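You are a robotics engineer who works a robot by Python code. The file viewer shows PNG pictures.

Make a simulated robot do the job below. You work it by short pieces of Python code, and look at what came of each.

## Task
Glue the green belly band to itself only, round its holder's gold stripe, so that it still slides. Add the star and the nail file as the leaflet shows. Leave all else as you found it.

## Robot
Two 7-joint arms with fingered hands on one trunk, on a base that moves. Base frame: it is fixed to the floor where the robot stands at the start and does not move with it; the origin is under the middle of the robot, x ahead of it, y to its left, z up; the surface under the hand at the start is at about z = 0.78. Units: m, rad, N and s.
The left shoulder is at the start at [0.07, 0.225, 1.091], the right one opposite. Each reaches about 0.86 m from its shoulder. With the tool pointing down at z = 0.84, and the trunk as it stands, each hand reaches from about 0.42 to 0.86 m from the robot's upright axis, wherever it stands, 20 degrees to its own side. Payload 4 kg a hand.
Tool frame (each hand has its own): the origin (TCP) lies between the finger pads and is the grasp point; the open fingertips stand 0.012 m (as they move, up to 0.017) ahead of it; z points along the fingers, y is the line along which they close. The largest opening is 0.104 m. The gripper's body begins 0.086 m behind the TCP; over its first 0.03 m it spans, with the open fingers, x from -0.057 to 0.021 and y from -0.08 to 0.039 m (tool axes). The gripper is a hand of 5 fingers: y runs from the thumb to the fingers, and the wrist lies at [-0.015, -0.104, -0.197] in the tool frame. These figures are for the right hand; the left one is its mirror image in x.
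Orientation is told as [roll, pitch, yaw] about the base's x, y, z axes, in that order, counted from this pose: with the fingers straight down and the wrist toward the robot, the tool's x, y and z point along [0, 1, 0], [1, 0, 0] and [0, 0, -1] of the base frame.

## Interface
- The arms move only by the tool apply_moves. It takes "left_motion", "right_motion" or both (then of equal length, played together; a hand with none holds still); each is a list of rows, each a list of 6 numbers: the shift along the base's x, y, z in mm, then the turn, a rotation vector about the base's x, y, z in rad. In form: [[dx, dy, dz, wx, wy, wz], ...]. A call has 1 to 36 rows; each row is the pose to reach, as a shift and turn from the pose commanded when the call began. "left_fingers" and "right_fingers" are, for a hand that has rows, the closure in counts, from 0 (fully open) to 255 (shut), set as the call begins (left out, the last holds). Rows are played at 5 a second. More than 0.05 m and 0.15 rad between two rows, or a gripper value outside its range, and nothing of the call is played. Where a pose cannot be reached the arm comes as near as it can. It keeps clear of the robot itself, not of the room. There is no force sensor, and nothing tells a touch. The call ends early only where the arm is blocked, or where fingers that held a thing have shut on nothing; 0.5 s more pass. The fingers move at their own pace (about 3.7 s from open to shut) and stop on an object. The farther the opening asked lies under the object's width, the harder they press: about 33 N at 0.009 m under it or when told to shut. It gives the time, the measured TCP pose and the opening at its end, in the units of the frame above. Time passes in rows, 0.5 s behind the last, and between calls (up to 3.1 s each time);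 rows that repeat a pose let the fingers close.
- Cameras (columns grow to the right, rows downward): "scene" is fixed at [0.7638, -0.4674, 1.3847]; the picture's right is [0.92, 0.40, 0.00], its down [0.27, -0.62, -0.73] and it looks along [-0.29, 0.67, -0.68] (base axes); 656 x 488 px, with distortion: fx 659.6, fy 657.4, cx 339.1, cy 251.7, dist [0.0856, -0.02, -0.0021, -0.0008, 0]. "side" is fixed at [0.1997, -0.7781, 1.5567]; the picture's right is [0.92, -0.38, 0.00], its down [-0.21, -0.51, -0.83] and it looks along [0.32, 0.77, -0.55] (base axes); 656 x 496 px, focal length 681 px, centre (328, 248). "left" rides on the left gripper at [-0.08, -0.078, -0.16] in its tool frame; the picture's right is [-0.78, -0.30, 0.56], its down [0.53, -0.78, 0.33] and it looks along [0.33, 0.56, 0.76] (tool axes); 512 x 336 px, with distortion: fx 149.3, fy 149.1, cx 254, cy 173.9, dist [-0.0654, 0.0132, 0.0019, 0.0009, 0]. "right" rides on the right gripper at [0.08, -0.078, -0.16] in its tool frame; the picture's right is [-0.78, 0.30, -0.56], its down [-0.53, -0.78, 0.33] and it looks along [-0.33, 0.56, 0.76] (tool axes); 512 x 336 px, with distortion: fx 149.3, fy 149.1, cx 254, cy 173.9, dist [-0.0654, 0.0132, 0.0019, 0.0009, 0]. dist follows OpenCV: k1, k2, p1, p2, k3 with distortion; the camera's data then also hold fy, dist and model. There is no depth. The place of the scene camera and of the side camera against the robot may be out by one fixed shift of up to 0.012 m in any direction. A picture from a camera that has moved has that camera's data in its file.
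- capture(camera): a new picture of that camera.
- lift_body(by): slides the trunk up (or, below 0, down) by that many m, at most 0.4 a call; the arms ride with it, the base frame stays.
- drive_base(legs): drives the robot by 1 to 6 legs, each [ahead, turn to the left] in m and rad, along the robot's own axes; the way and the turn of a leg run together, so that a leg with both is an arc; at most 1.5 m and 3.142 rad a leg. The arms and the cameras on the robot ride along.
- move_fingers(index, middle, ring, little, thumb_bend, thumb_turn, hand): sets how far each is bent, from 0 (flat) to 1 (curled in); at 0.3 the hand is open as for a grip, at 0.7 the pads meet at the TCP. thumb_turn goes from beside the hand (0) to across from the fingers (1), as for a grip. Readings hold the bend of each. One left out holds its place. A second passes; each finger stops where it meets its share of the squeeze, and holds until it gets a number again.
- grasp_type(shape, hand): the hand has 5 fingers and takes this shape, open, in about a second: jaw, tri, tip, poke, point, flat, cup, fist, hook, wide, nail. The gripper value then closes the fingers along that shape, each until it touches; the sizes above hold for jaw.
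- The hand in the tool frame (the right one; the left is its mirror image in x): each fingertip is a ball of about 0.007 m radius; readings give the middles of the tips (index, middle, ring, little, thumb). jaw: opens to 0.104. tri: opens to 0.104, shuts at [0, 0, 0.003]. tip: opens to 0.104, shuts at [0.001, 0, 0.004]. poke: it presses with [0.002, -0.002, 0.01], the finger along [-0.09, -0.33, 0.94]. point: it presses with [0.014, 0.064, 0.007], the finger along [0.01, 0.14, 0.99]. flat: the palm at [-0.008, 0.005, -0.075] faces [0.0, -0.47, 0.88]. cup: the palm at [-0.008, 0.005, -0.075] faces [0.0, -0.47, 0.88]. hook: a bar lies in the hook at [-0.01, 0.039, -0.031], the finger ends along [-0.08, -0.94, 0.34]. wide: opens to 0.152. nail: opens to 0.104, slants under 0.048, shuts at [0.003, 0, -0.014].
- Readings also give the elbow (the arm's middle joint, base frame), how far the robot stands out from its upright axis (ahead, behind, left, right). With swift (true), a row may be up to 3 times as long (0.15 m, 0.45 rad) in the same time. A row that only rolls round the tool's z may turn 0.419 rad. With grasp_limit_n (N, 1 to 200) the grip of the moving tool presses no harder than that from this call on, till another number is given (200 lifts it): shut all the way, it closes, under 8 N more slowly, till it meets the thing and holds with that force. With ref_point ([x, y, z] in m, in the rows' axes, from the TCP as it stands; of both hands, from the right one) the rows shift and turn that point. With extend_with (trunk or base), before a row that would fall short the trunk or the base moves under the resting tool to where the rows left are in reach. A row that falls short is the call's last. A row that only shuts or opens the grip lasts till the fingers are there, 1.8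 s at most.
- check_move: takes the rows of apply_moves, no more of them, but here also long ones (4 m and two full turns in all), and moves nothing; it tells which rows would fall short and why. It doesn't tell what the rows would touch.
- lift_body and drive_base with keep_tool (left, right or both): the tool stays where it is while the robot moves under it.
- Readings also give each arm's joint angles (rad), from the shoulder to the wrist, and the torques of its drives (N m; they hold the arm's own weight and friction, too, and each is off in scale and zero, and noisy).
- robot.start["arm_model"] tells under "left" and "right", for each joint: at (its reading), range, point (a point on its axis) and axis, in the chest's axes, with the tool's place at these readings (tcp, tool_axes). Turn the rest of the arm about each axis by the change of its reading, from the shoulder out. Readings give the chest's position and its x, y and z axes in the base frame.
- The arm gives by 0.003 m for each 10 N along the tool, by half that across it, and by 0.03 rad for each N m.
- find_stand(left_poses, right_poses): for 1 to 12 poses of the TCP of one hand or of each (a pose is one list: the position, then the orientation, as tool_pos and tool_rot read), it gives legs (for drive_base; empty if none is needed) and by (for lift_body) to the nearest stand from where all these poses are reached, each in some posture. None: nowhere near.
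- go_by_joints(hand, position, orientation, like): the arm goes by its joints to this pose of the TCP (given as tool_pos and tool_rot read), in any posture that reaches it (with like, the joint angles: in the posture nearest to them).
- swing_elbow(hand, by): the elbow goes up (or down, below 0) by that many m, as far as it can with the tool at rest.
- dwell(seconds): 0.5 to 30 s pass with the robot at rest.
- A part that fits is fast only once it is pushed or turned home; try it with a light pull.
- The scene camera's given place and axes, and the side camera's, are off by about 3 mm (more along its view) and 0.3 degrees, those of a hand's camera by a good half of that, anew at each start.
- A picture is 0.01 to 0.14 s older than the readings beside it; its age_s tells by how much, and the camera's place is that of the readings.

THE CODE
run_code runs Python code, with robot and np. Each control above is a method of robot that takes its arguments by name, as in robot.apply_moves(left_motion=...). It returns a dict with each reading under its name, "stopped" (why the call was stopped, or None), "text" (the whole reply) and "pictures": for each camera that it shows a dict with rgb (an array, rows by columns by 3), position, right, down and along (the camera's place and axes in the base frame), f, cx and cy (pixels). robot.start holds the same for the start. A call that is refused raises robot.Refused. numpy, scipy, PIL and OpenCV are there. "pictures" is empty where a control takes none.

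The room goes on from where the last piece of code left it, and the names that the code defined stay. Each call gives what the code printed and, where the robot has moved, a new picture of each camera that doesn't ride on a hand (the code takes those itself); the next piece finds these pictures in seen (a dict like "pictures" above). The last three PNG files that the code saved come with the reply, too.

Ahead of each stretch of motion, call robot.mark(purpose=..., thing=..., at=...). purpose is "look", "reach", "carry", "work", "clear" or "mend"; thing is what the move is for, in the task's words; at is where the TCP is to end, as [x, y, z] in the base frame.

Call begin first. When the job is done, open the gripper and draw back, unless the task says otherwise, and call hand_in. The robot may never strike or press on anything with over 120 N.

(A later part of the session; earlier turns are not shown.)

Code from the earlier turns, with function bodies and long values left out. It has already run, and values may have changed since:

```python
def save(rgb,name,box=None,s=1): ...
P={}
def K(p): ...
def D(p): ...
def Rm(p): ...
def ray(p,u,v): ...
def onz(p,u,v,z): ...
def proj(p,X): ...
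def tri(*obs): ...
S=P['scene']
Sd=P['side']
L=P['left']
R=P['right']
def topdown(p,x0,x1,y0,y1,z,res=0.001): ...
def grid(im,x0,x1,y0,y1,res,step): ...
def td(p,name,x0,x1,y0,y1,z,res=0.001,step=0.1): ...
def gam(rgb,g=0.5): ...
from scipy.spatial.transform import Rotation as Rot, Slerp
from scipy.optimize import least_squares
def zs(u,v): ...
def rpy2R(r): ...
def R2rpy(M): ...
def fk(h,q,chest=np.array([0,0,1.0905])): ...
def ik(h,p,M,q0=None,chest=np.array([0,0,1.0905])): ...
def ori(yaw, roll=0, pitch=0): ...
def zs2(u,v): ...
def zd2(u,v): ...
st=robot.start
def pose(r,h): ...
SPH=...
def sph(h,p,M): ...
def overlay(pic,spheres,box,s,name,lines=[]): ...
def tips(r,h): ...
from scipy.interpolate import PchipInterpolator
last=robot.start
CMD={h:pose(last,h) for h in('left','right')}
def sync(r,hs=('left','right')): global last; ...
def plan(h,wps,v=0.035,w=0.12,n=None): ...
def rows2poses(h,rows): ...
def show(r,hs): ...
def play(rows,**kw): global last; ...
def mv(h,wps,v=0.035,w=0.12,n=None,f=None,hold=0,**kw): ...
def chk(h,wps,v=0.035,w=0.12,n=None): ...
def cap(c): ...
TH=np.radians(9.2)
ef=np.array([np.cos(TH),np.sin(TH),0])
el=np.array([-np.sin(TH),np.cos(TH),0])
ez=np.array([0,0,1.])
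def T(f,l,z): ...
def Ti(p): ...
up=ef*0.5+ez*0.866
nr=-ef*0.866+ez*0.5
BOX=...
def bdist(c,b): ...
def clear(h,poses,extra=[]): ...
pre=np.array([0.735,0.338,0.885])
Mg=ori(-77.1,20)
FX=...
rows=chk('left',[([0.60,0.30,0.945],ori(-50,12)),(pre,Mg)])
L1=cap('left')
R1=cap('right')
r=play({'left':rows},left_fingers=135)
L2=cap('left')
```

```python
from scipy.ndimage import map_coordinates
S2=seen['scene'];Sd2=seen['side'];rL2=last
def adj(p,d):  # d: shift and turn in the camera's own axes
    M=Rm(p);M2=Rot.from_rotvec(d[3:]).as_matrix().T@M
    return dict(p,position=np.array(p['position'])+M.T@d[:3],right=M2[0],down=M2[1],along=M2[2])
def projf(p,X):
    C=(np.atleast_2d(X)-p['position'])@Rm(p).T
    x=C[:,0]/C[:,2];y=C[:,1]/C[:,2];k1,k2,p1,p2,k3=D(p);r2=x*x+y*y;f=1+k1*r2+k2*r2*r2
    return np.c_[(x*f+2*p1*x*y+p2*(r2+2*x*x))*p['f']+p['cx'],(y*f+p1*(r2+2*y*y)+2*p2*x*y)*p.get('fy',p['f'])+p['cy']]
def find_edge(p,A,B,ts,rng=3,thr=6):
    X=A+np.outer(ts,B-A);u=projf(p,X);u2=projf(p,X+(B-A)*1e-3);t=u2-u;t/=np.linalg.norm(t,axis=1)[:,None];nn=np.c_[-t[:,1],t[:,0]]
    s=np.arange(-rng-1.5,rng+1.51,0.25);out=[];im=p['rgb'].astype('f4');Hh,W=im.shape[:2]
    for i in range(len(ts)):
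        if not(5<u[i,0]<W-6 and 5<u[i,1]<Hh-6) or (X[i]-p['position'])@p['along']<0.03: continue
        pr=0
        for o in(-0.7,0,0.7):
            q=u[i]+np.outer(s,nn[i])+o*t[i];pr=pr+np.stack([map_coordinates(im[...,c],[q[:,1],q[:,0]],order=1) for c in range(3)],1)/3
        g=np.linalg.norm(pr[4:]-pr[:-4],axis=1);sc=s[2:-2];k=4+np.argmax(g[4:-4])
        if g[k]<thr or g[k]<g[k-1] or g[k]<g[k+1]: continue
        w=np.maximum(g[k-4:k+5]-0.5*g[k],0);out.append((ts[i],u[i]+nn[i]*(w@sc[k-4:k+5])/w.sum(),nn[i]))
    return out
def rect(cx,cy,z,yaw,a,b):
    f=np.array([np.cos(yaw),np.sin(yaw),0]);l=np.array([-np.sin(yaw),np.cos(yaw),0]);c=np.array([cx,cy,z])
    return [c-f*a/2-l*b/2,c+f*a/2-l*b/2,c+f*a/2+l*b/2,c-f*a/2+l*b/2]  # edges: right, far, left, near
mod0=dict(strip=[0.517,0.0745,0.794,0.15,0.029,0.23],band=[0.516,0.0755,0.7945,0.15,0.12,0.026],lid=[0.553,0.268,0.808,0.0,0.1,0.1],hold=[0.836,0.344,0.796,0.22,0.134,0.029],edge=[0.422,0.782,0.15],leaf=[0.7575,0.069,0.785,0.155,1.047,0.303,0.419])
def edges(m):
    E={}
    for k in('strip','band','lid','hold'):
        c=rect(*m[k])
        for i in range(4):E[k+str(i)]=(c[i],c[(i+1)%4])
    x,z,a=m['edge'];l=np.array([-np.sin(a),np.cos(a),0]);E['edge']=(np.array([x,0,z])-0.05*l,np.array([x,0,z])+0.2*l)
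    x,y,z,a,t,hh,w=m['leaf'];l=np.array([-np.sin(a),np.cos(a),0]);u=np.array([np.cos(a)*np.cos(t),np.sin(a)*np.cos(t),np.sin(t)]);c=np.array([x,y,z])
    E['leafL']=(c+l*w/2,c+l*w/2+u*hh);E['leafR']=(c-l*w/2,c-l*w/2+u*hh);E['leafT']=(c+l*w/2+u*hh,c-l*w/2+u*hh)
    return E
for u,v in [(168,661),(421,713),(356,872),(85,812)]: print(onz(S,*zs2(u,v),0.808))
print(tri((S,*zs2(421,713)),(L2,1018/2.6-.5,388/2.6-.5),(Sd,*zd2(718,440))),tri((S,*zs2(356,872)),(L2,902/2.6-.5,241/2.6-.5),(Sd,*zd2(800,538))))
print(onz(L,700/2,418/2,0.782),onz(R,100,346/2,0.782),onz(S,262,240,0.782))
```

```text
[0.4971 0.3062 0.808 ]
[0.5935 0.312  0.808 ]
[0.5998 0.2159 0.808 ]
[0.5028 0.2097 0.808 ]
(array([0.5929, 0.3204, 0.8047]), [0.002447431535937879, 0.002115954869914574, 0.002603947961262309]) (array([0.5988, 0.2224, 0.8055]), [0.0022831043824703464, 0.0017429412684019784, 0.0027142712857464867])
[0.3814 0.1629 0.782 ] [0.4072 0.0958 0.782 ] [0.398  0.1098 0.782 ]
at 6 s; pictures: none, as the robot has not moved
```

```python
mod0['lid']=[0.548,0.266,0.805,0.06,0.097,0.097];mod0['edge']=[0.42,0.782,0.16]
views=[('scene',S),('side',Sd),('left',L),('left',L1),('left',L2),('right',R),('right',R1)]
lin=lambda a,b,n:np.linspace(a,b,n)
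long_=np.r_[lin(.04,.38,10),lin(.62,.96,10)]
use={0:dict(strip0=lin(.2,.8,4),strip2=lin(.2,.8,4),strip3=long_,band0=lin(.05,.95,12),band1=lin(.2,.8,4),band2=lin(.05,.95,12),band3=lin(.2,.8,4),lid0=lin(.1,.9,8),lid2=lin(.3,.9,8),lid3=lin(.4,.9,6),edge=lin(.4,1,12)),
1:dict(strip0=lin(.2,.8,4),strip1=lin(.03,.15,4),lid1=lin(.1,.9,8),lid2=lin(.1,.7,8),leafR=lin(.1,.7,12),leafL=lin(.45,.8,8),leafT=lin(.05,.95,12)),
2:dict(strip0=lin(.2,.8,3),strip1=long_,band0=lin(.05,.95,12),band1=lin(.2,.8,3),band2=lin(.05,.95,12),lid0=lin(.1,.9,8),lid1=lin(.1,.6,6),edge=lin(0,1,12),leafT=lin(.02,.4,8),leafL=lin(.5,.95,8),hold0=lin(.1,.9,8),hold1=lin(.3,.7,2),hold2=lin(.1,.9,8),hold3=lin(.3,.7,2)),
4:dict(lid0=lin(.1,.9,8),lid1=lin(.1,.9,8),lid2=lin(.1,.6,6),band0=lin(.7,.95,5),band1=lin(.3,.7,2),band2=lin(.05,.3,5),leafT=lin(.02,.9,10),leafL=lin(.03,.12,4),hold0=lin(.05,.6,8),hold3=lin(.2,.8,3),hold2=lin(.78,.95,4),strip1=lin(.7,.96,6),strip2=lin(.2,.8,4)),
5:dict(strip2=lin(.2,.8,3),strip1=long_,band0=lin(.05,.95,12),band1=lin(.2,.8,3),band2=lin(.05,.95,12),lid0=lin(.1,.9,8),lid1=lin(.1,.8,6),edge=lin(0,1,12),leafT=lin(.75,.98,6),leafR=lin(.5,.95,8))}
use[3]={k:v for k,v in use[2].items() if k not in('lid1',)};use[6]=use[5]
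keys=list(mod0);x0=np.concatenate([mod0[k] for k in keys]);nm=len(x0);cams=['scene','side','left','right']
def unpack(x):
    m={};i=0
    for k in keys: m[k]=x[i:i+len(mod0[k])];i+=len(mod0[k])
    cd={c:x[nm+6*j:nm+6*j+6] for j,c in enumerate(cams)};pd=x[nm+24:].reshape(-1,6)
    return m,cd,pd,[adj(p,cd[c]+pd[j]) for j,(c,p) in enumerate(views)]
x=np.r_[x0,np.zeros(24+6*len(views))];x[nm:nm+3]=Rm(S)@np.array([0.001,0.005,0.002])
# fingertips seen in the scene picture
tp=[(0,tips(st,'right')[3],np.array([643,1003])/3.4-.5),(0,tips(st,'right')[0],np.array([758,944])/3.4-.5),(0,tips(st,'right')[2],np.array([692,1018])/3.4-.5)]
for it,rg in enumerate((5,3,2,1.5)):
    m,cd,pd,vs=unpack(x);E=edges(m);obs=[]
    for j,d in use.items():
        for k,ts in d.items():
            o=find_edge(vs[j],*E[k],ts,rg if not k.startswith('hold') else 1.5)
            if o: obs.append((j,k,np.array([a[0] for a in o]),np.array([a[1] for a in o]),np.array([a[2] for a in o])))
    def res(x,det=False):
        m,cd,pd,vs=unpack(x);E=edges(m);out=[]
        for j,k,ts,u,nn in obs:
            A,B=E[k];out.append(((projf(vs[j],A+np.outer(ts,B-A))-u)*nn).sum(1)/0.4)
        if det: return out
        for c in cams: out.append(cd[c]/(np.array([.005,.005,.007,.005,.005,.005]) if c in('scene','side') else np.array([.0015,.0015,.002,.003,.003,.003])))
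        for j in range(len(views)): out.append(pd[j]/(np.array([.001]*3+[.0015]*3) if j>1 else 1e-5))
        out.append([(m['band'][2]-m['strip'][2]-0.0007)/0.0003])
        return np.concatenate(out)
    x=least_squares(res,x,loss='soft_l1',x_scale=0.001,max_nfev=15).x
m,cd,pd,vs=unpack(x)
for k in m: print(k,m[k])
for c in cd: print(c,cd[c])
print(pd[2:]);print('scene shift',Rm(S).T@cd['scene'][:3],'side',Rm(Sd).T@cd['side'][:3])
print([(o[0],o[1],round(float(r_.mean()*.4),2)) for o,r_ in zip(obs,res(x,True)) if abs(r_.mean())>0.9])
for j,X,u in tp: print(projf(vs[j],X)-u)
E=edges(m)
overlay(vs[4],[(t,0.007) for t in tips(rL2,'left')],(220,150,330,250),9,'a.png',list(E.values()))
overlay(vs[0],[(t,0.007) for t in tips(st,'right')],(160,150,460,360),4,'b.png',list(E.values()));
```

```text
strip [0.5201 0.0782 0.7958 0.1494 0.0301 0.2295]
band [0.5194 0.0781 0.7965 0.1529 0.1191 0.0266]
lid [0.5491 0.2693 0.8065 0.0551 0.0975 0.0969]
hold [0.8407 0.3465 0.7932 0.2206 0.14   0.0343]
edge [0.4207 0.7811 0.1494]
leaf [0.8877 0.0909 1.0168 0.149  1.051  0.0347 0.42  ]
scene [ 0.0053 -0.0019  0.0029  0.001  -0.0008 -0.003 ]
side [ 0.0012 -0.0013  0.0073 -0.0007  0.0011 -0.0002]
left [ 0.0003  0.0003 -0.0014 -0.0009 -0.0007  0.0005]
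right [-0.0002  0.0003  0.0003 -0.0018  0.0007  0.0018]
[[ 0.0002  0.0009 -0.0015  0.0001  0.0005  0.0003]
 [-0.0001 -0.001   0.0005 -0.0007 -0.0001 -0.0024]
 [-0.      0.0001  0.0001  0.0004 -0.0005  0.0017]
 [-0.0002  0.0004 -0.0003  0.0002 -0.0001 -0.0006]
 [ 0.0002 -0.0003  0.0004 -0.0006  0.0003  0.0012]]
scene shift [ 0.0035  0.0053 -0.0006] side [ 0.0037  0.0059 -0.003 ]
[(2, 'band2', -0.61), (5, 'band0', -0.59), (3, 'lid0', -0.37), (6, 'band0', -0.8)]
[[-4.8551  4.006 ]]
[[-4.1199  3.1786]]
[[-4.797   2.7844]]
at 6 s; pictures: a.png, b.png
```

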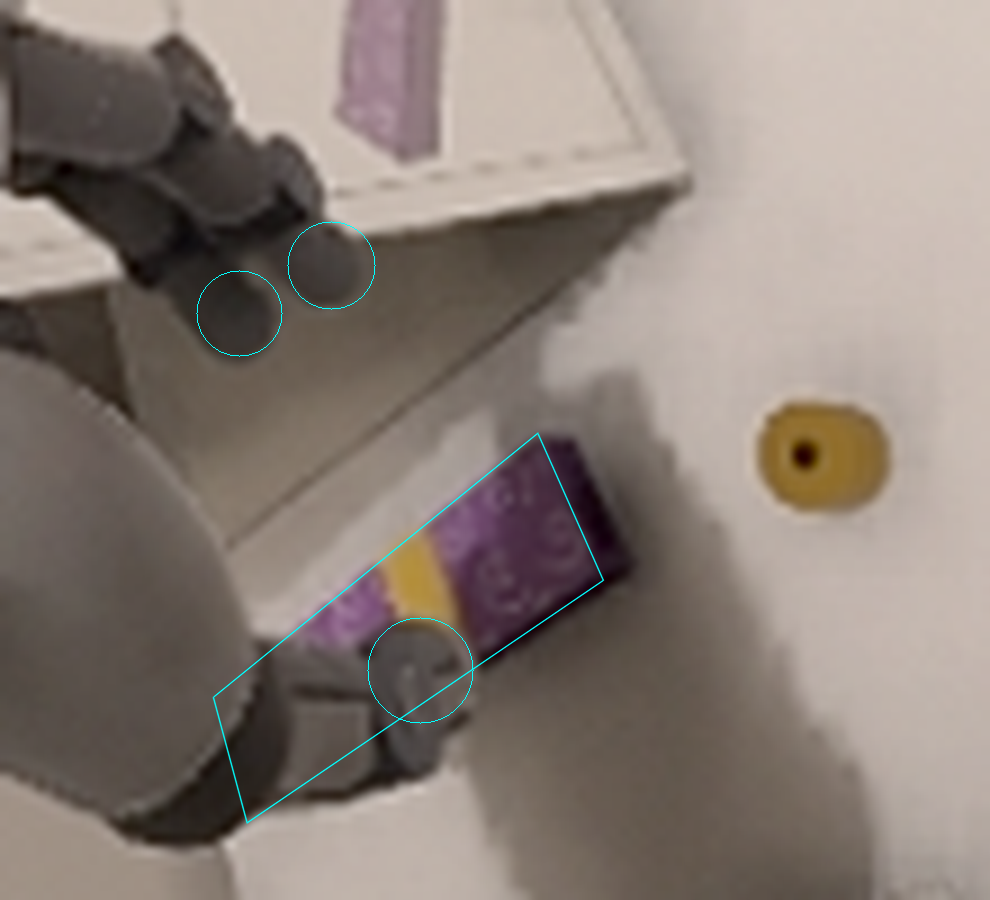

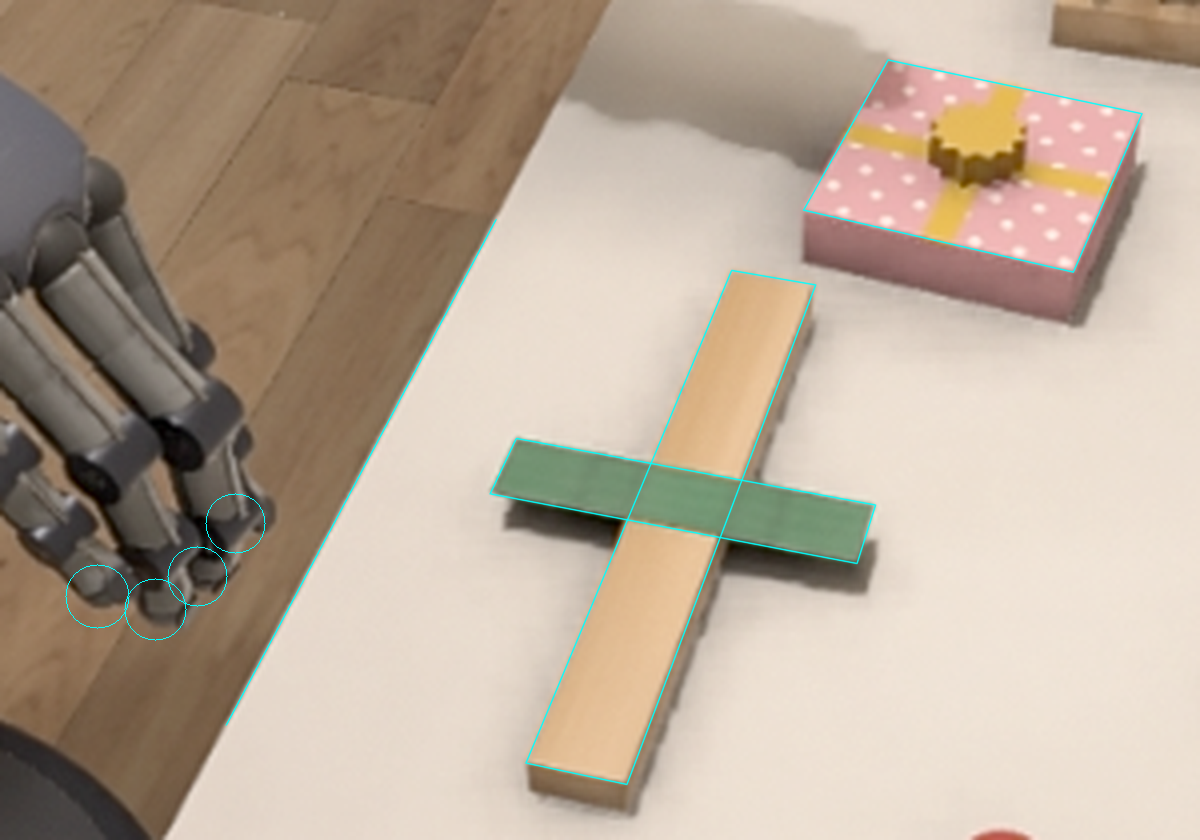

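```python
CD={c:cd[c].copy() for c in cd};MOD={k:v.copy() for k,v in m.items()}
def cap(c):
    P[c]=adj(robot.capture(camera=c)['pictures'][c],CD[c]);return P[c]
CMD['left']=(CMD['left'][0]+np.array([0.0003,-0.002,0.0008]),CMD['left'][1])
g=np.array([0.791,0.3348,0.797])
robot.mark(purpose='reach',thing='holder',at=g.tolist())
rows=chk('left',[[0.772,0.339,0.838],[0.788,0.3375,0.814],[0.791,0.3355,0.803]],v=0.02);print(clear('left',rows2poses('left',rows),FX))
```

```text
8 every row is in reach
left fingertips at the last pose, as now bent (base frame): [[0.791, 0.305, 0.796], [0.808, 0.307, 0.802], [0.794, 0.344, 0.863], [0.802, 0.348, 0.874], [0.785, 0.368, 0.8]]
{'lf': (np.float64(-0.0067), 3, 10), 'sb': (np.float64(0.0289), 7, 2), 'rack': (np.float64(0.038), 7, 7), 'lid': (np.float64(0.1106), 7, 7)}
at 6 s; pictures: scene, side
```

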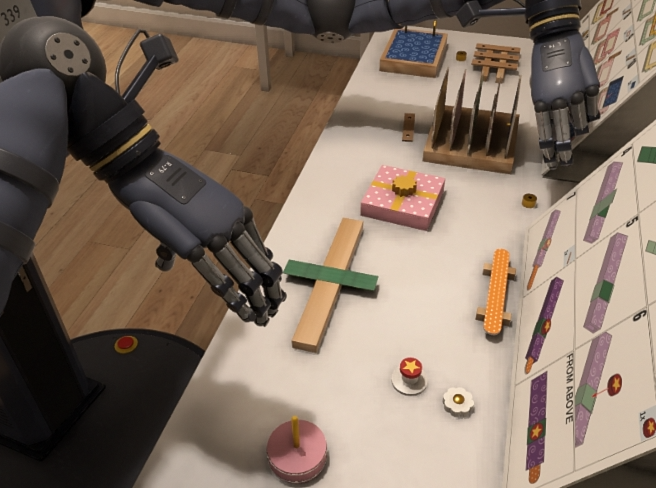

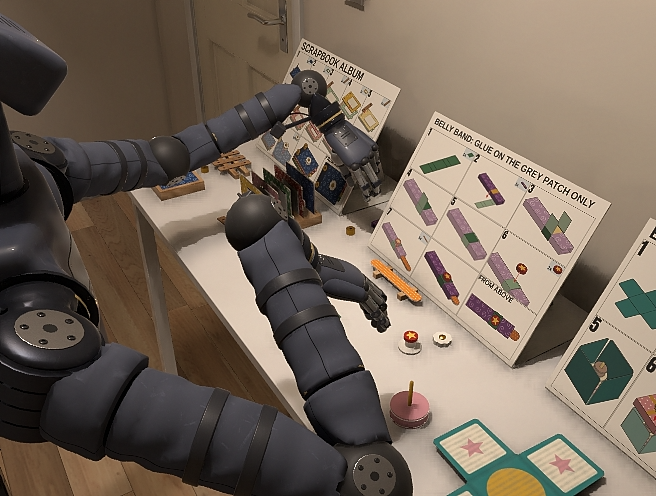

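```python
rows=chk('left',[[0.760,0.348,0.848],[0.785,0.348,0.821],[0.791,0.338,0.811],[0.791,0.3355,0.803]],v=0.016);c=clear('left',rows2poses('left',rows),FX);print(c)
if min(v[0] for v in c.values())>0.002:
    r=play({'left':rows});L3=cap('left');rL3=r
    E=edges(MOD)
    overlay(L3,[(t,0.007) for t in tips(r,'left')],(200,140,330,260),8,'a.png',[E['hold%d'%i] for i in range(4)])
    save(gam(L3['rgb'],0.7),'b.png',None,2.4)
```

```text
10 every row is in reach
left fingertips at the last pose, as now bent (base frame): [[0.791, 0.305, 0.796], [0.808, 0.307, 0.802], [0.794, 0.344, 0.863], [0.802, 0.348, 0.874], [0.785, 0.368, 0.8]]
{'lf': (np.float64(0.0021), 5, 10), 'sb': (np.float64(0.0256), 3, 12), 'rack': (np.float64(0.038), 9, 7), 'lid': (np.float64(0.1106), 9, 7)}
t 8.3 stopped: None chest [0.0614, 0.0003, 1.0916]
left [0.7914 0.3373 0.803 ] err mm [0.4 1.8 0. ] rot err [0.001 0.002 0.003] w 0.0482 bend [0.51, 0.51, 0.95, 0.96, 0.52, 1.0] 
  q [1.168, 0.473, -0.541, 0.548, 1.323, -1.299, -1.684] elbow [0.4128, 0.369, 0.9896] 
  tq [20.01, 3.02, 2.07, 5.31, 0.82, 0.33, -0.11]
at 8 s; pictures: scene, side, a.png, b.png
```

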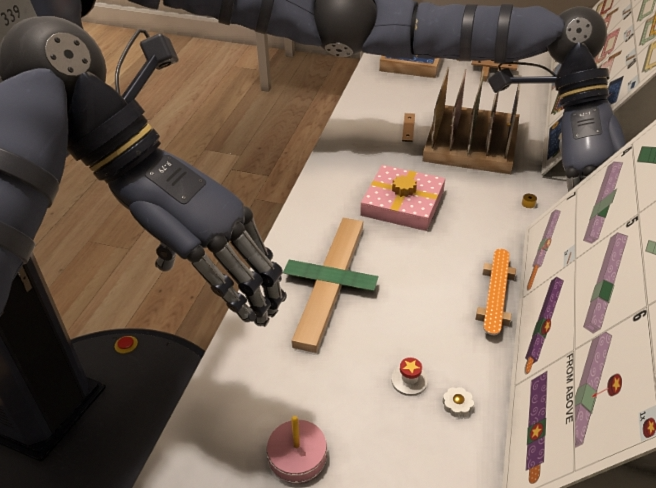

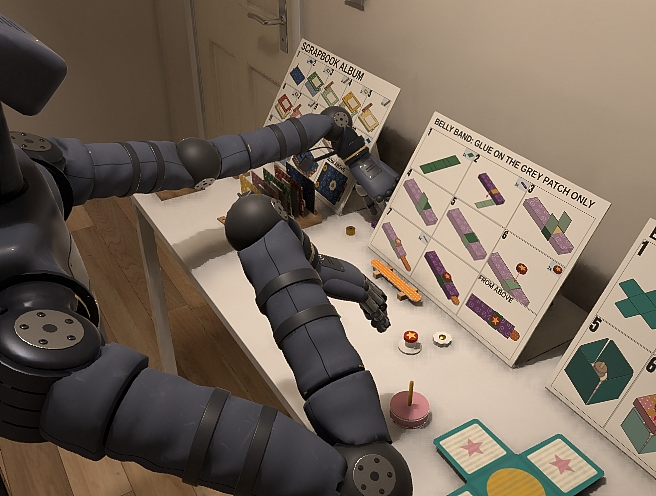

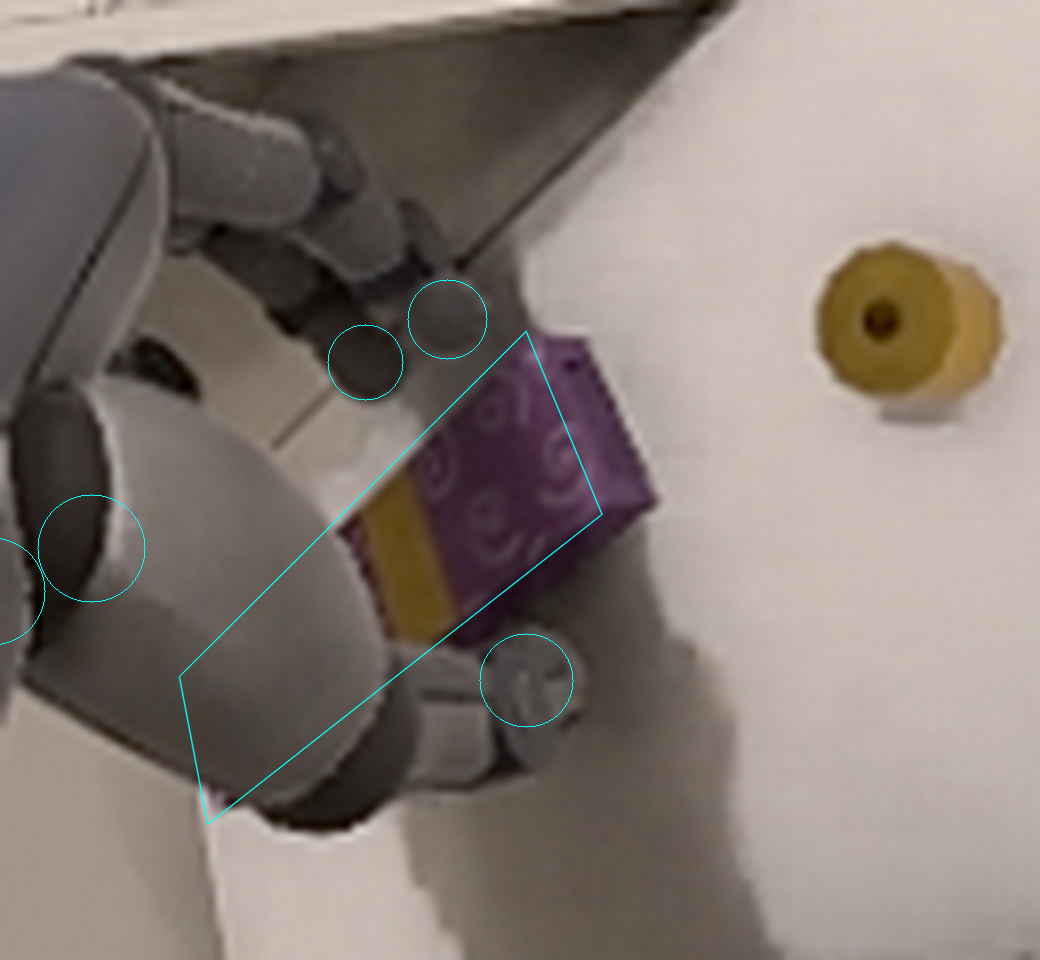

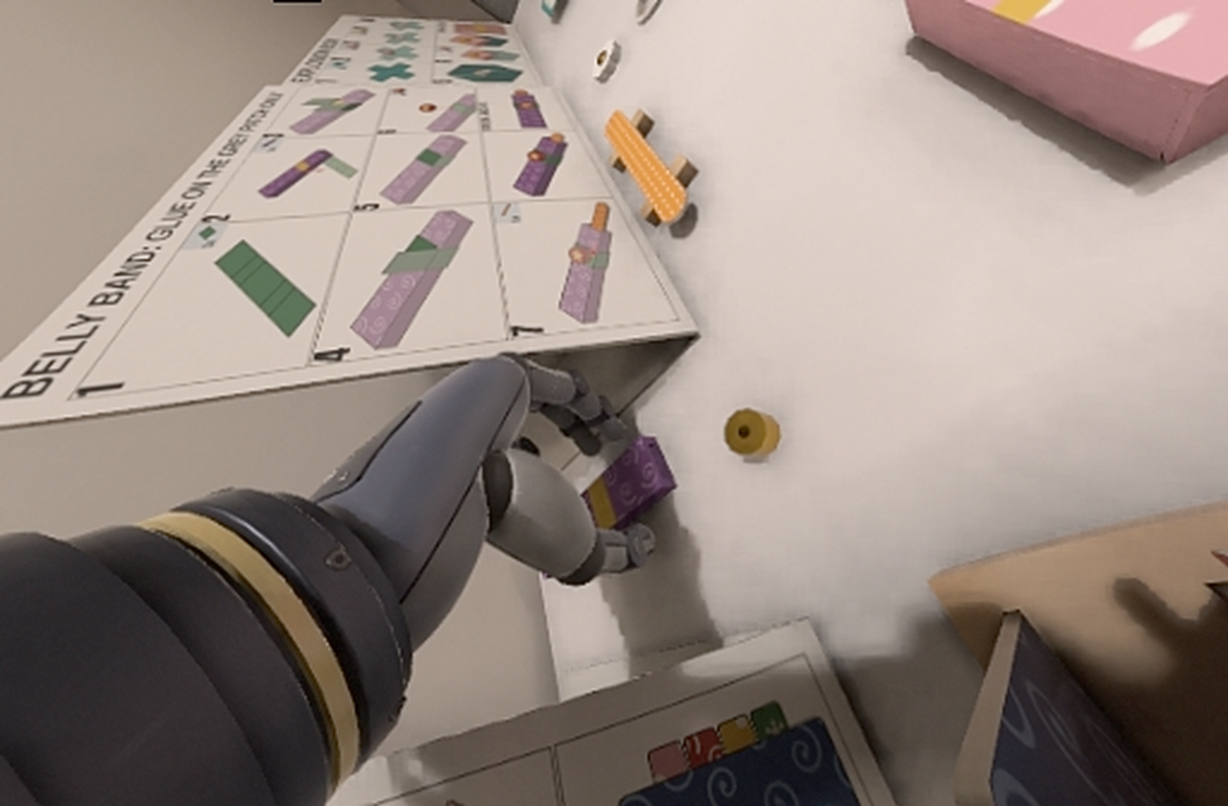

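```python
z3=lambda u,v:(200+u/8-.5,140+v/8-.5)
for n,(u,v,z) in dict(tr=(527,333,.796),tl=(598,503,.796),br=(584,340,.782),bl=(658,500,.782),s1=(408,463,.796),s2=(362,510,.796)).items(): print(n,onz(L3,*z3(u,v),z))
print(tips(rL3,'left'))
r=mv('left',[[0.7915,0.3338,0.7965]],n=3)
r=mv('left',[CMD['left'][0]],n=4,f=255,grasp_limit_n=10);print(r['left_fingertips'])
L4=cap('left');rL4=r
overlay(L4,[(t,0.007) for t in tips(r,'left')],(200,140,330,260),8,'a.png',[E['hold%d'%i] for i in range(4)]);
```

```text
tr [0.7732 0.3165 0.796 ]
tl [0.7662 0.347  0.796 ]
br [0.774  0.3159 0.782 ]
bl [0.7667 0.3463 0.782 ]
s1 [0.8095 0.3265 0.796 ]
s2 [0.8257 0.3304 0.796 ]
[[0.7917 0.3058 0.796 ]
 [0.8087 0.3077 0.8026]
 [0.7941 0.3458 0.8629]
 [0.8018 0.3494 0.8738]
 [0.785  0.3689 0.8   ]]
t 9.2 stopped: None chest [0.0615, 0.0003, 1.0916]
left [0.7925 0.335  0.7964] err mm [ 1.   1.2 -0.1] rot err [ 0.002 -0.    -0.   ] w 0.0482 bend [0.51, 0.51, 0.95, 0.96, 0.52, 1.0] 
  q [1.168, 0.461, -0.539, 0.524, 1.323, -1.286, -1.703] elbow [0.4162, 0.3621, 0.9906] 
  tq [20.12, 3.54, 1.88, 4.89, 0.83, 0.29, -0.13]
t 11.4 stopped: None chest [0.0609, -0.0, 1.0916]
left [0.7919 0.3355 0.798 ] err mm [0.4 1.7 1.5] rot err [ 0.003 -0.002  0.002] w 0.0245 bend [0.61, 0.63, 1.0, 1.0, 0.59, 1.0] 
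  q [1.168, 0.464, -0.539, 0.529, 1.321, -1.288, -1.7] elbow [0.4141, 0.3648, 0.9862] 
  tq [18.37, 3.03, 1.1, 4.38, 0.54, 0.1, -0.08]
[[-0.0085, 0.0189, 0.004], [0.0082, 0.0169, 0.0029], [0.025, -0.0072, -0.0623], [0.036, -0.0072, -0.0681], [0.0006, -0.0222, 0.0027]]
at 11 s; pictures: scene, side, a.png
```

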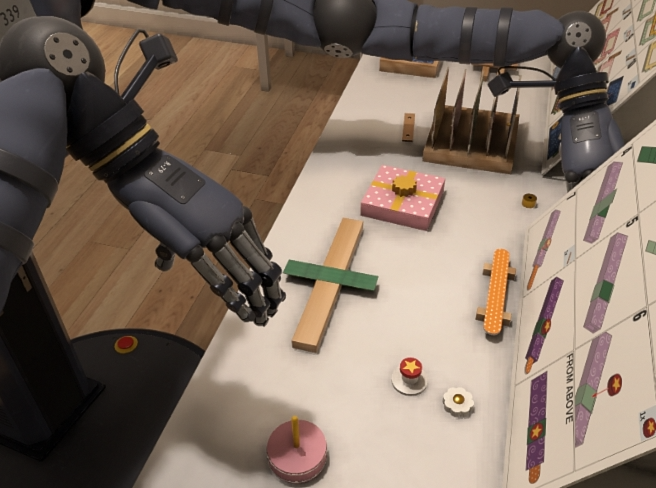

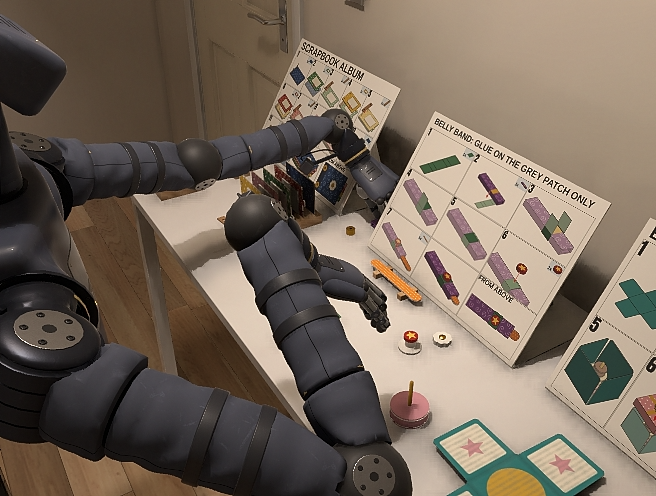

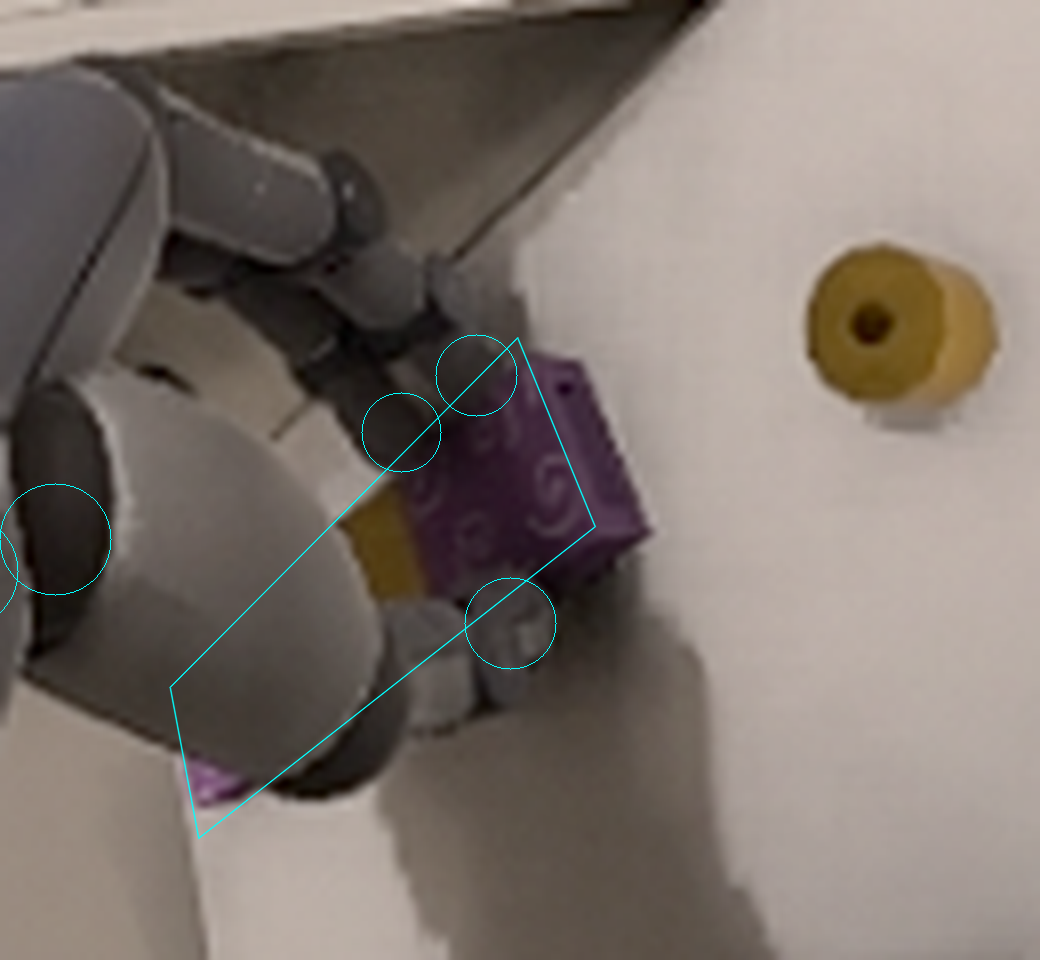

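```python
CMD['left']=(CMD['left'][0]+np.array([0.0003,0.001,0.0002]),CMD['left'][1])
robot.mark(purpose='carry',thing='holder',at=[0.524,0.052,0.812])
r=mv('left',[[0.790,0.339,0.808],[0.780,0.343,0.828],[0.735,0.336,0.875]],v=0.016);print(r['left_fingertips'])
L5=cap('left');rL5=r
overlay(L5,[(t,0.007) for t in tips(r,'left')],(200,140,330,260),8,'a.png');
save(gam(L4['rgb'],0.6),'b.png',(150,120,310,220),7)
```

```text
t 12.8 stopped: stopped in row 5 (left hand): the held thing left the tool; the commanded pose is now the measured one chest [0.0616, 0.0002, 1.0916]
left [0.7754 0.343  0.8349] err mm [ 40.4   7.  -40.1] rot err [ 0.002 -0.    -0.   ] w 0.004 bend [0.7, 0.69, 0.95, 0.96, 0.67, 1.0] 
  q [1.115, 0.557, -0.52, 0.768, 1.328, -1.368, -1.557] elbow [0.393, 0.393, 0.9818] 
  tq [19.2, 4.39, 2.73, 5.05, 0.79, 0.28, -0.07]
clock: 12.8
left_tool_pos: [0.7754, 0.343, 0.8349]
left_tool_rot: [0.35, 0.002, -1.346]
left_width: 0.004
left_shape: tri
left_bend: [0.7, 0.69, 0.95, 0.96, 0.67, 1.0]
left_fingertips: [[-0.0088, 0.0071, 0.0038], [0.0085, 0.0095, 0.0048], [0.0244, -0.0061, -0.0546], [0.0359, -0.0088, -0.0622], [-0.0001, -0.011, 0.0027]]
left_joint angles: [1.115, 0.557, -0.52, 0.768, 1.328, -1.368, -1.557]
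left_joint torques: [19.2, 4.39, 2.73, 5.05, 0.79, 0.28, -0.07]
left_elbow: [0.393, 0.393, 0.9818]
right_tool_pos: [0.4889, -0.1083, 0.9419]
right_tool_rot: [-0.002, 0.0, 0.002]
right_width: 0.1037
right_shape: jaw
right_bend: [0.3, 0.3, 0.3, 0.3, 0.3, 0.97]
right_fingertips: [[0.0057, 0.0587, 0.0035], [-0
[[-0.0088, 0.0071, 0.0038], [0.0085, 0.0095, 0.0048], [0.0244, -0.0061, -0.0546], [0.0359, -0.0088, -0.0622], [-0.0001, -0.011, 0.0027]]
at 13 s; pictures: scene, side, a.png, b.png
```

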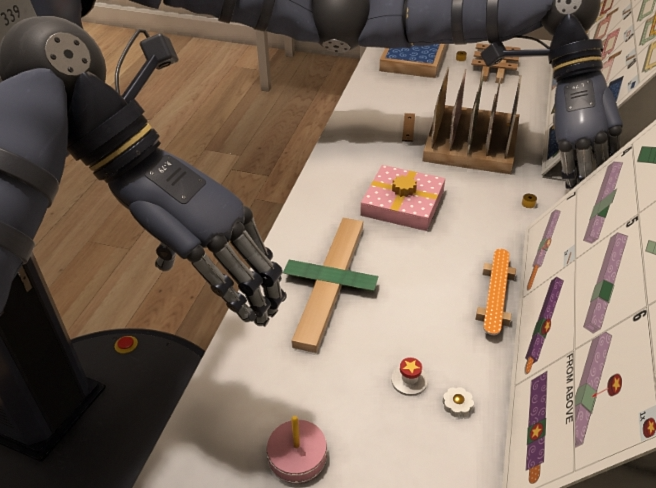

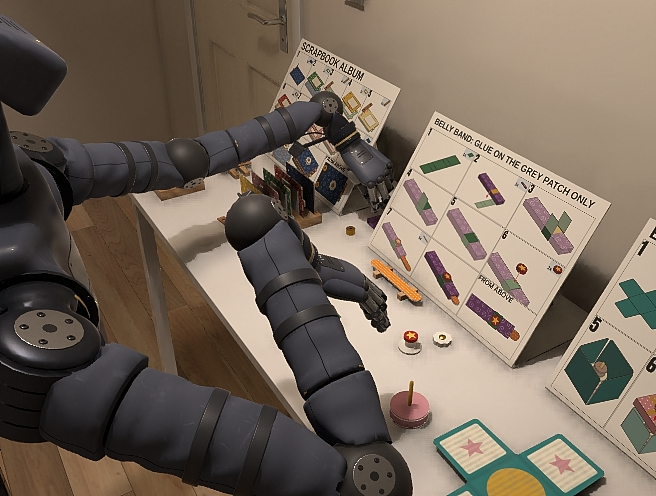

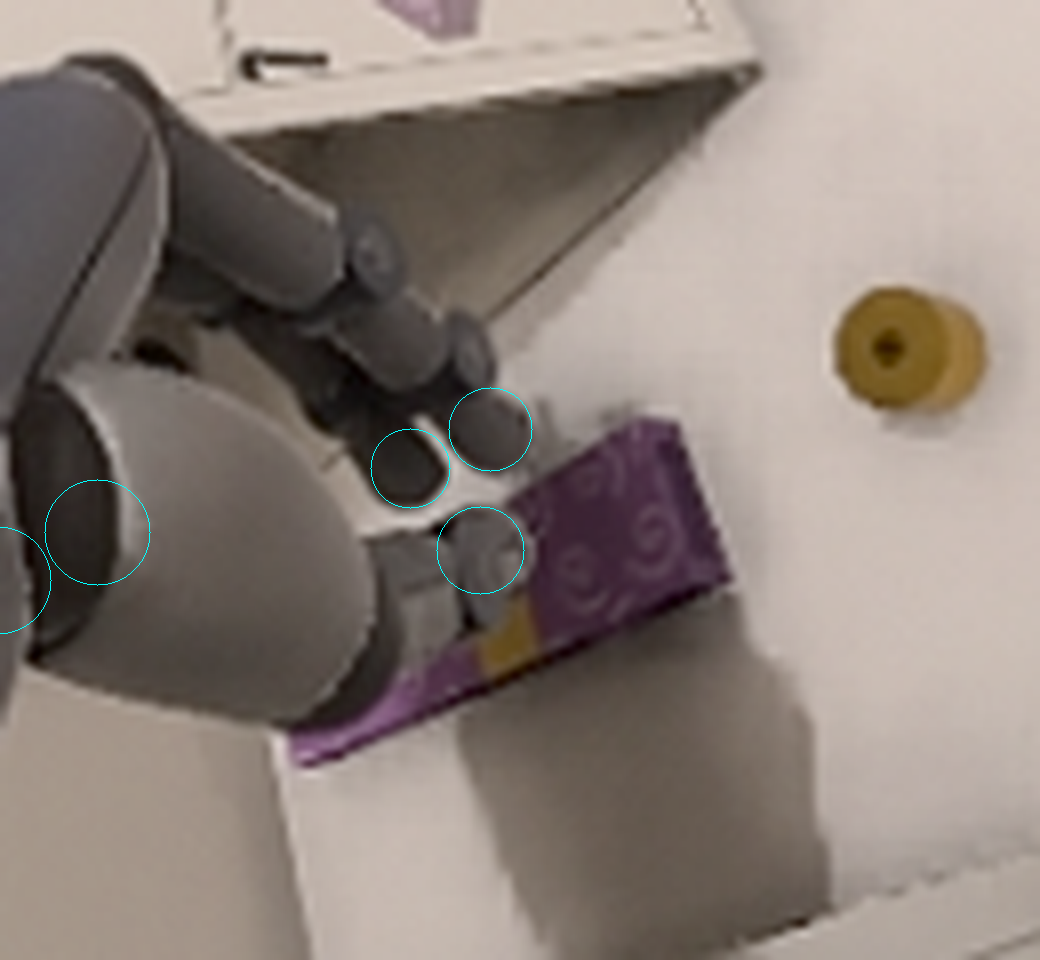

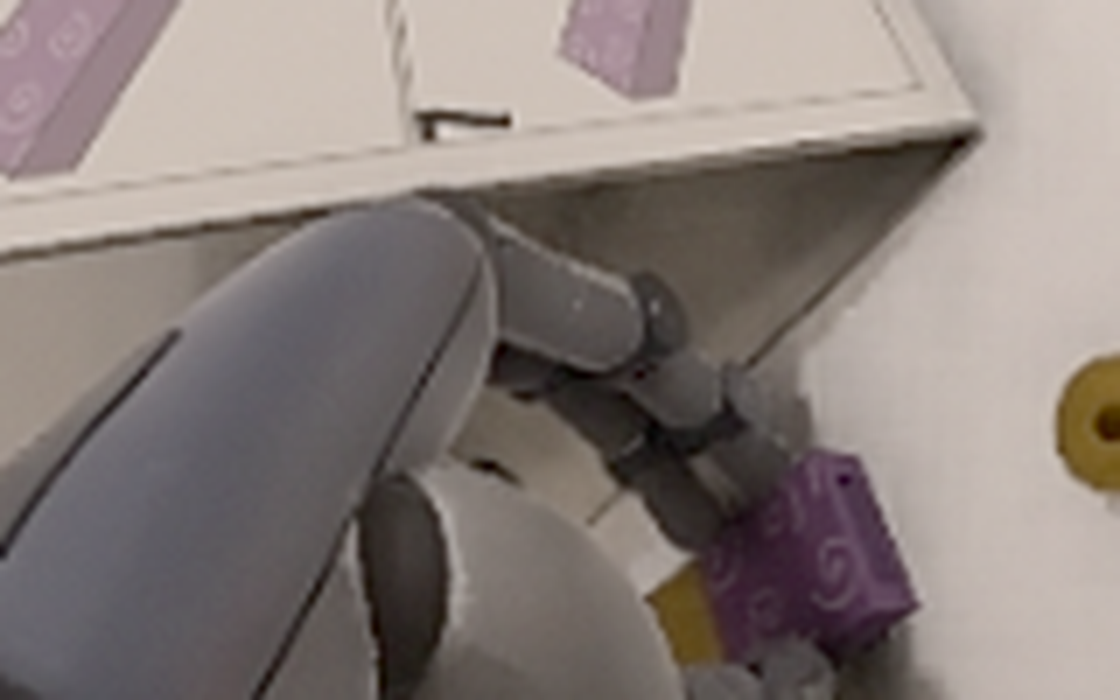

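```python
sync(r,['left'])
z2=lambda u,v:(210+u/10-.5,160+v/10-.5)
L2a=adj(L2,CD['left']);La=adj(L,CD['left']);L1a=adj(L1,CD['left']);Sa=adj(S,CD['scene']);Sda=adj(Sd,CD['side'])
print('nut hole',tri((L2a,*z2(994,405)),(L3,*z3(881,319)),(L4,*z3(871,323)),(L5,*z3(889,348)),(Sa,*zs2(760,790)),(Sda,*zd2(922,392))))
print('lf corner',tri((L2a,*z2(866,108)),(L5,*z3(762,72)),(L4,150+982/7-.5,120+135/7-.5),(La,190+482/8-.5,70+487/8-.5),(Sda,367,246.5)))
print('tr',tri((L2a,*z2(697,385)),(L3,*z3(527,333)),(La,190+368/8-.5,70+462/8-.5)))
print('br',tri((L2a,*z2(738,388)),(L3,*z3(584,340)),(La,190+383/8-.5,70+480/8-.5)))
print('bl',tri((L2a,*z2(805,525)),(L3,*z3(658,500)),(La,190+340/8-.5,70+527/8-.5)))
for zt in(0.780,0.782):
  for hh in (0.012,0.014):
    print(zt,hh,[onz(L5,*z3(u,v),z).round(4) for u,v,z in[(637,418,zt+hh),(680,424,zt),(690,575,zt+hh),(733,578,zt),(292,762,zt+hh),(303,769,zt)]])
# nut: fit of top and bottom circles
for z in(0.780,0.782):
    th=np.linspace(0,2*np.pi,40);c=tri((L3,*z3(881,319)),(Sa,*zs2(760,790)),(Sda,*zd2(922,392)))[0]
    ls=[np.c_[c[0]+0.0105*np.cos(th),c[1]+0.0105*np.sin(th),0*th+zz] for zz in(c[2],z)]
    overlay(L3,[],(290,160,335,200),14,'n%d.png'%round(z*1000),ls)
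```

```text
nut hole (array([0.7155, 0.3392, 0.7949]), [0.0003778993153248256, 0.0011290525288964082, 0.0005111662690067518, 0.0003370145607880557, 0.0008743526960183907, 0.0009467592452247466])
lf corner (array([0.7276, 0.2769, 0.7831]), [0.0007479709237308162, 0.0006144839638931841, 0.0005981777301819776, 0.0014919282478724936, 0.0008885228623127234])
tr (array([0.7746, 0.3157, 0.7958]), [0.0006813064773722594, 0.000909885459442153, 0.0015889117830826817])
br (array([0.7728, 0.3166, 0.7851]), [0.00013937691406970827, 0.00121254724298783, 0.00108373497121481])
bl (array([0.7666, 0.3455, 0.7844]), [0.00044055661108417506, 0.0018439872462262547, 0.001898923487743257])
0.78 0.012 [array([0.7695, 0.3307, 0.792 ]), array([0.7696, 0.3312, 0.78  ]), array([0.7664, 0.361 , 0.792 ]), array([0.7668, 0.3618, 0.78  ]), array([0.9069, 0.3732, 0.792 ]), array([0.9218, 0.3743, 0.78  ])]
0.78 0.014 [array([0.7678, 0.3315, 0.794 ]), array([0.7696, 0.3312, 0.78  ]), array([0.7647, 0.3614, 0.794 ]), array([0.7668, 0.3618, 0.78  ]), array([0.9035, 0.3734, 0.794 ]), array([0.9218, 0.3743, 0.78  ])]
0.782 0.012 [array([0.7678, 0.3315, 0.794 ]), array([0.768 , 0.3319, 0.782 ]), array([0.7647, 0.3614, 0.794 ]), array([0.7653, 0.3621, 0.782 ]), array([0.9035, 0.3734, 0.794 ]), array([0.9185, 0.3745, 0.782 ])]
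0.782 0.014 [array([0.7661, 0.3322, 0.796 ]), array([0.768 , 0.3319, 0.782 ]), array([0.7631, 0.3617, 0.796 ]), array([0.7653, 0.3621, 0.782 ]), array([0.9002, 0.3737, 0.796 ]), array([0.9185, 0.3745, 0.782 ])]
at 13 s; pictures: n780.png, n782.png
```

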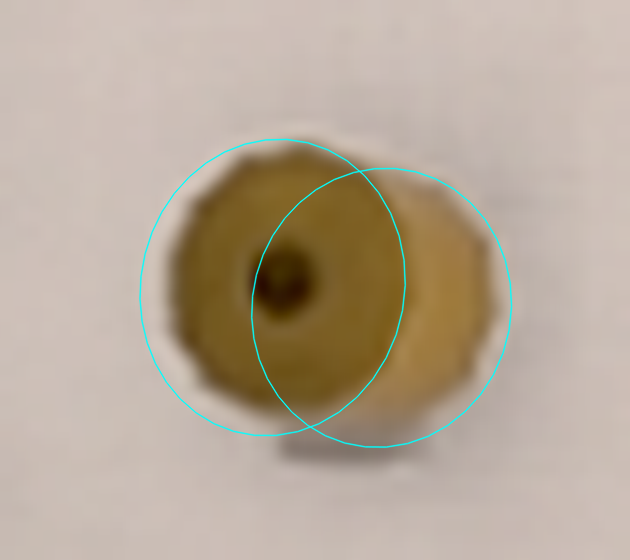

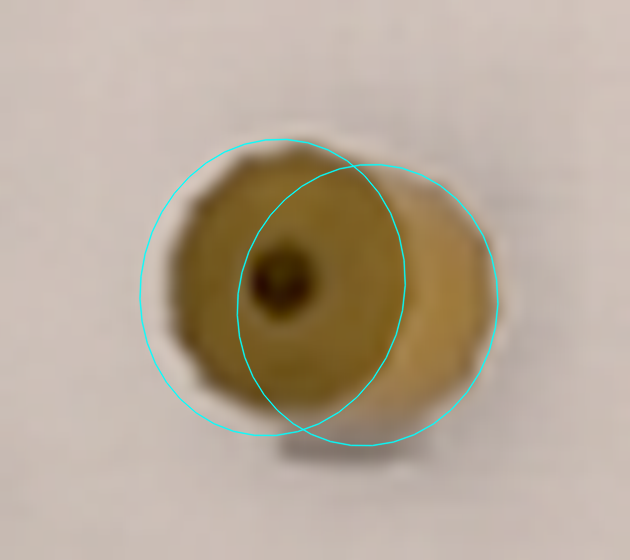

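```python
Mg=ori(-85.1,10,-1);g=np.array([0.7875,0.3483,0.794])
robot.mark(purpose='mend',thing='holder',at=g.tolist())
r=robot.drive_base(legs=[[0.047,0]],keep_tool='left');show(r,['left']);print(r['robot x, y, heading'])
pk=(CMD['left'][0]+pose(r,'left')[0])/2
sync(r)
rows=chk('left',[([0.782,0.3475,0.822],ori(-83,12,-1)),([0.7875,0.3483,0.811],Mg),[0.7875,0.3483,0.799]],n=11);c=clear('left',rows2poses('left',rows)+[(g,Mg)],FX);print(c)
```

```text
t 14.5 stopped: None chest [0.1052, 0.0009, 1.0916]
left [0.7722 0.3438 0.8357] err mm [-3.2  0.8  0.8] rot err [-0.002 -0.    -0.   ] w 0.0 bend [0.7, 0.71, 0.99, 1.0, 0.7, 1.0] 
  q [0.934, 0.686, -0.466, 1.112, 1.365, -1.386, -1.401] elbow [0.3952, 0.427, 0.9479] 
  tq [18.03, 5.62, 3.69, 4.22, 0.7, 0.43, -0.17]
[0.1052, 0.0028, -0.0]
11 every row is in reach
left fingertips at the last pose, as now bent (base frame): [[0.78, 0.344, 0.794], [0.798, 0.345, 0.798], [0.802, 0.356, 0.863], [0.811, 0.358, 0.871], [0.788, 0.353, 0.796]]
{'lf': (np.float64(-0.0026), 0, 10), 'sb': (np.float64(-0.0036), 11, 1), 'rack': (np.float64(0.0484), 11, 7), 'lid': (np.float64(0.141), 0, 7)}
at 14 s; pictures: scene, side
```

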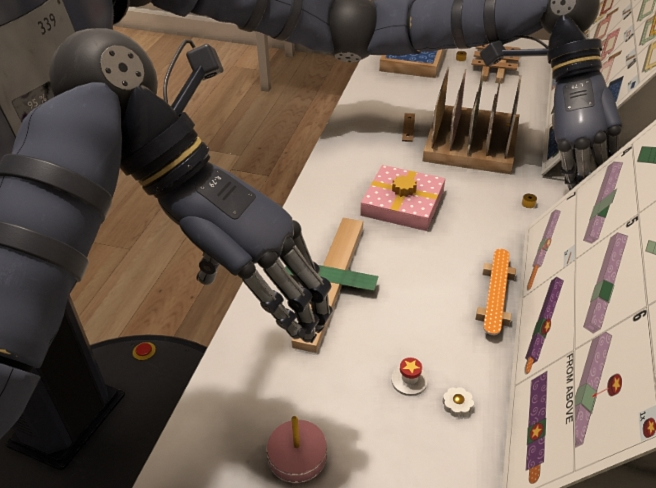

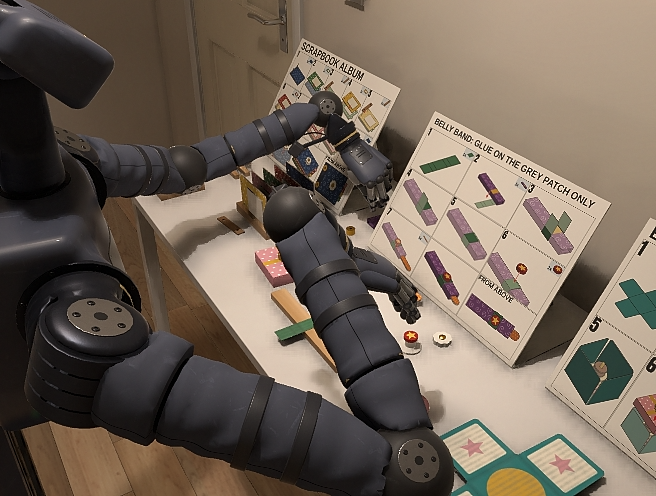

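```python
X,e=tri((Sa,*zs2(810,703)),(Sda,*zd2(880,340)),(L2a,843/2.6-.5,646/2.6-.5),(L3,808/2.4-.5,617/2.4-.5));print(X,e,Ti(X))
CMD['left']=(pk,CMD['left'][1])
Mg=ori(-85.1,13.5,-2);g=np.array([0.786,0.3482,0.794])
rows=chk('left',[([0.781,0.349,0.822],ori(-83,15,-1)),([0.786,0.3485,0.811],Mg),[0.786,0.3482,0.799]],n=11)
for ps in rows2poses('left',rows)+[(g,Mg)]: c=clear('left',[ps],FX);print(c['lf'],c['sb'])
```

```text
[0.721  0.4103 0.7865] [0.0008562684508236549, 0.0017701790564299974, 0.00016454682592506758, 0.0024338251299716633] [0.7773 0.2898 0.7865]
11 every row is in reach
left fingertips at the last pose, as now bent (base frame): [[0.778, 0.344, 0.794], [0.795, 0.345, 0.799], [0.795, 0.357, 0.864], [0.804, 0.359, 0.873], [0.785, 0.353, 0.796]]
(np.float64(-0.0024), 0, 10) (np.float64(0.0318), 0, 12)
(np.float64(-0.001), 0, 10) (np.float64(0.0308), 0, 12)
(np.float64(0.001), 0, 10) (np.float64(0.0302), 0, 12)
(np.float64(0.003), 0, 10) (np.float64(0.0304), 0, 12)
(np.float64(0.0052), 0, 10) (np.float64(0.0271), 0, 8)
(np.float64(0.0073), 0, 10) (np.float64(0.0233), 0, 8)
(np.float64(0.0093), 0, 9) (np.float64(0.0171), 0, 2)
(np.float64(0.0106), 0, 9) (np.float64(0.0094), 0, 2)
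(np.float64(0.0121), 0, 9) (np.float64(0.0059), 0, 2)
(np.float64(0.0135), 0, 9) (np.float64(0.0036), 0, 2)
(np.float64(0.0142), 0, 9) (np.float64(0.0027), 0, 2)
(np.float64(0.0159), 0, 9) (np.float64(0.0006), 0, 2)
at 14 s; pictures: scene, side
```

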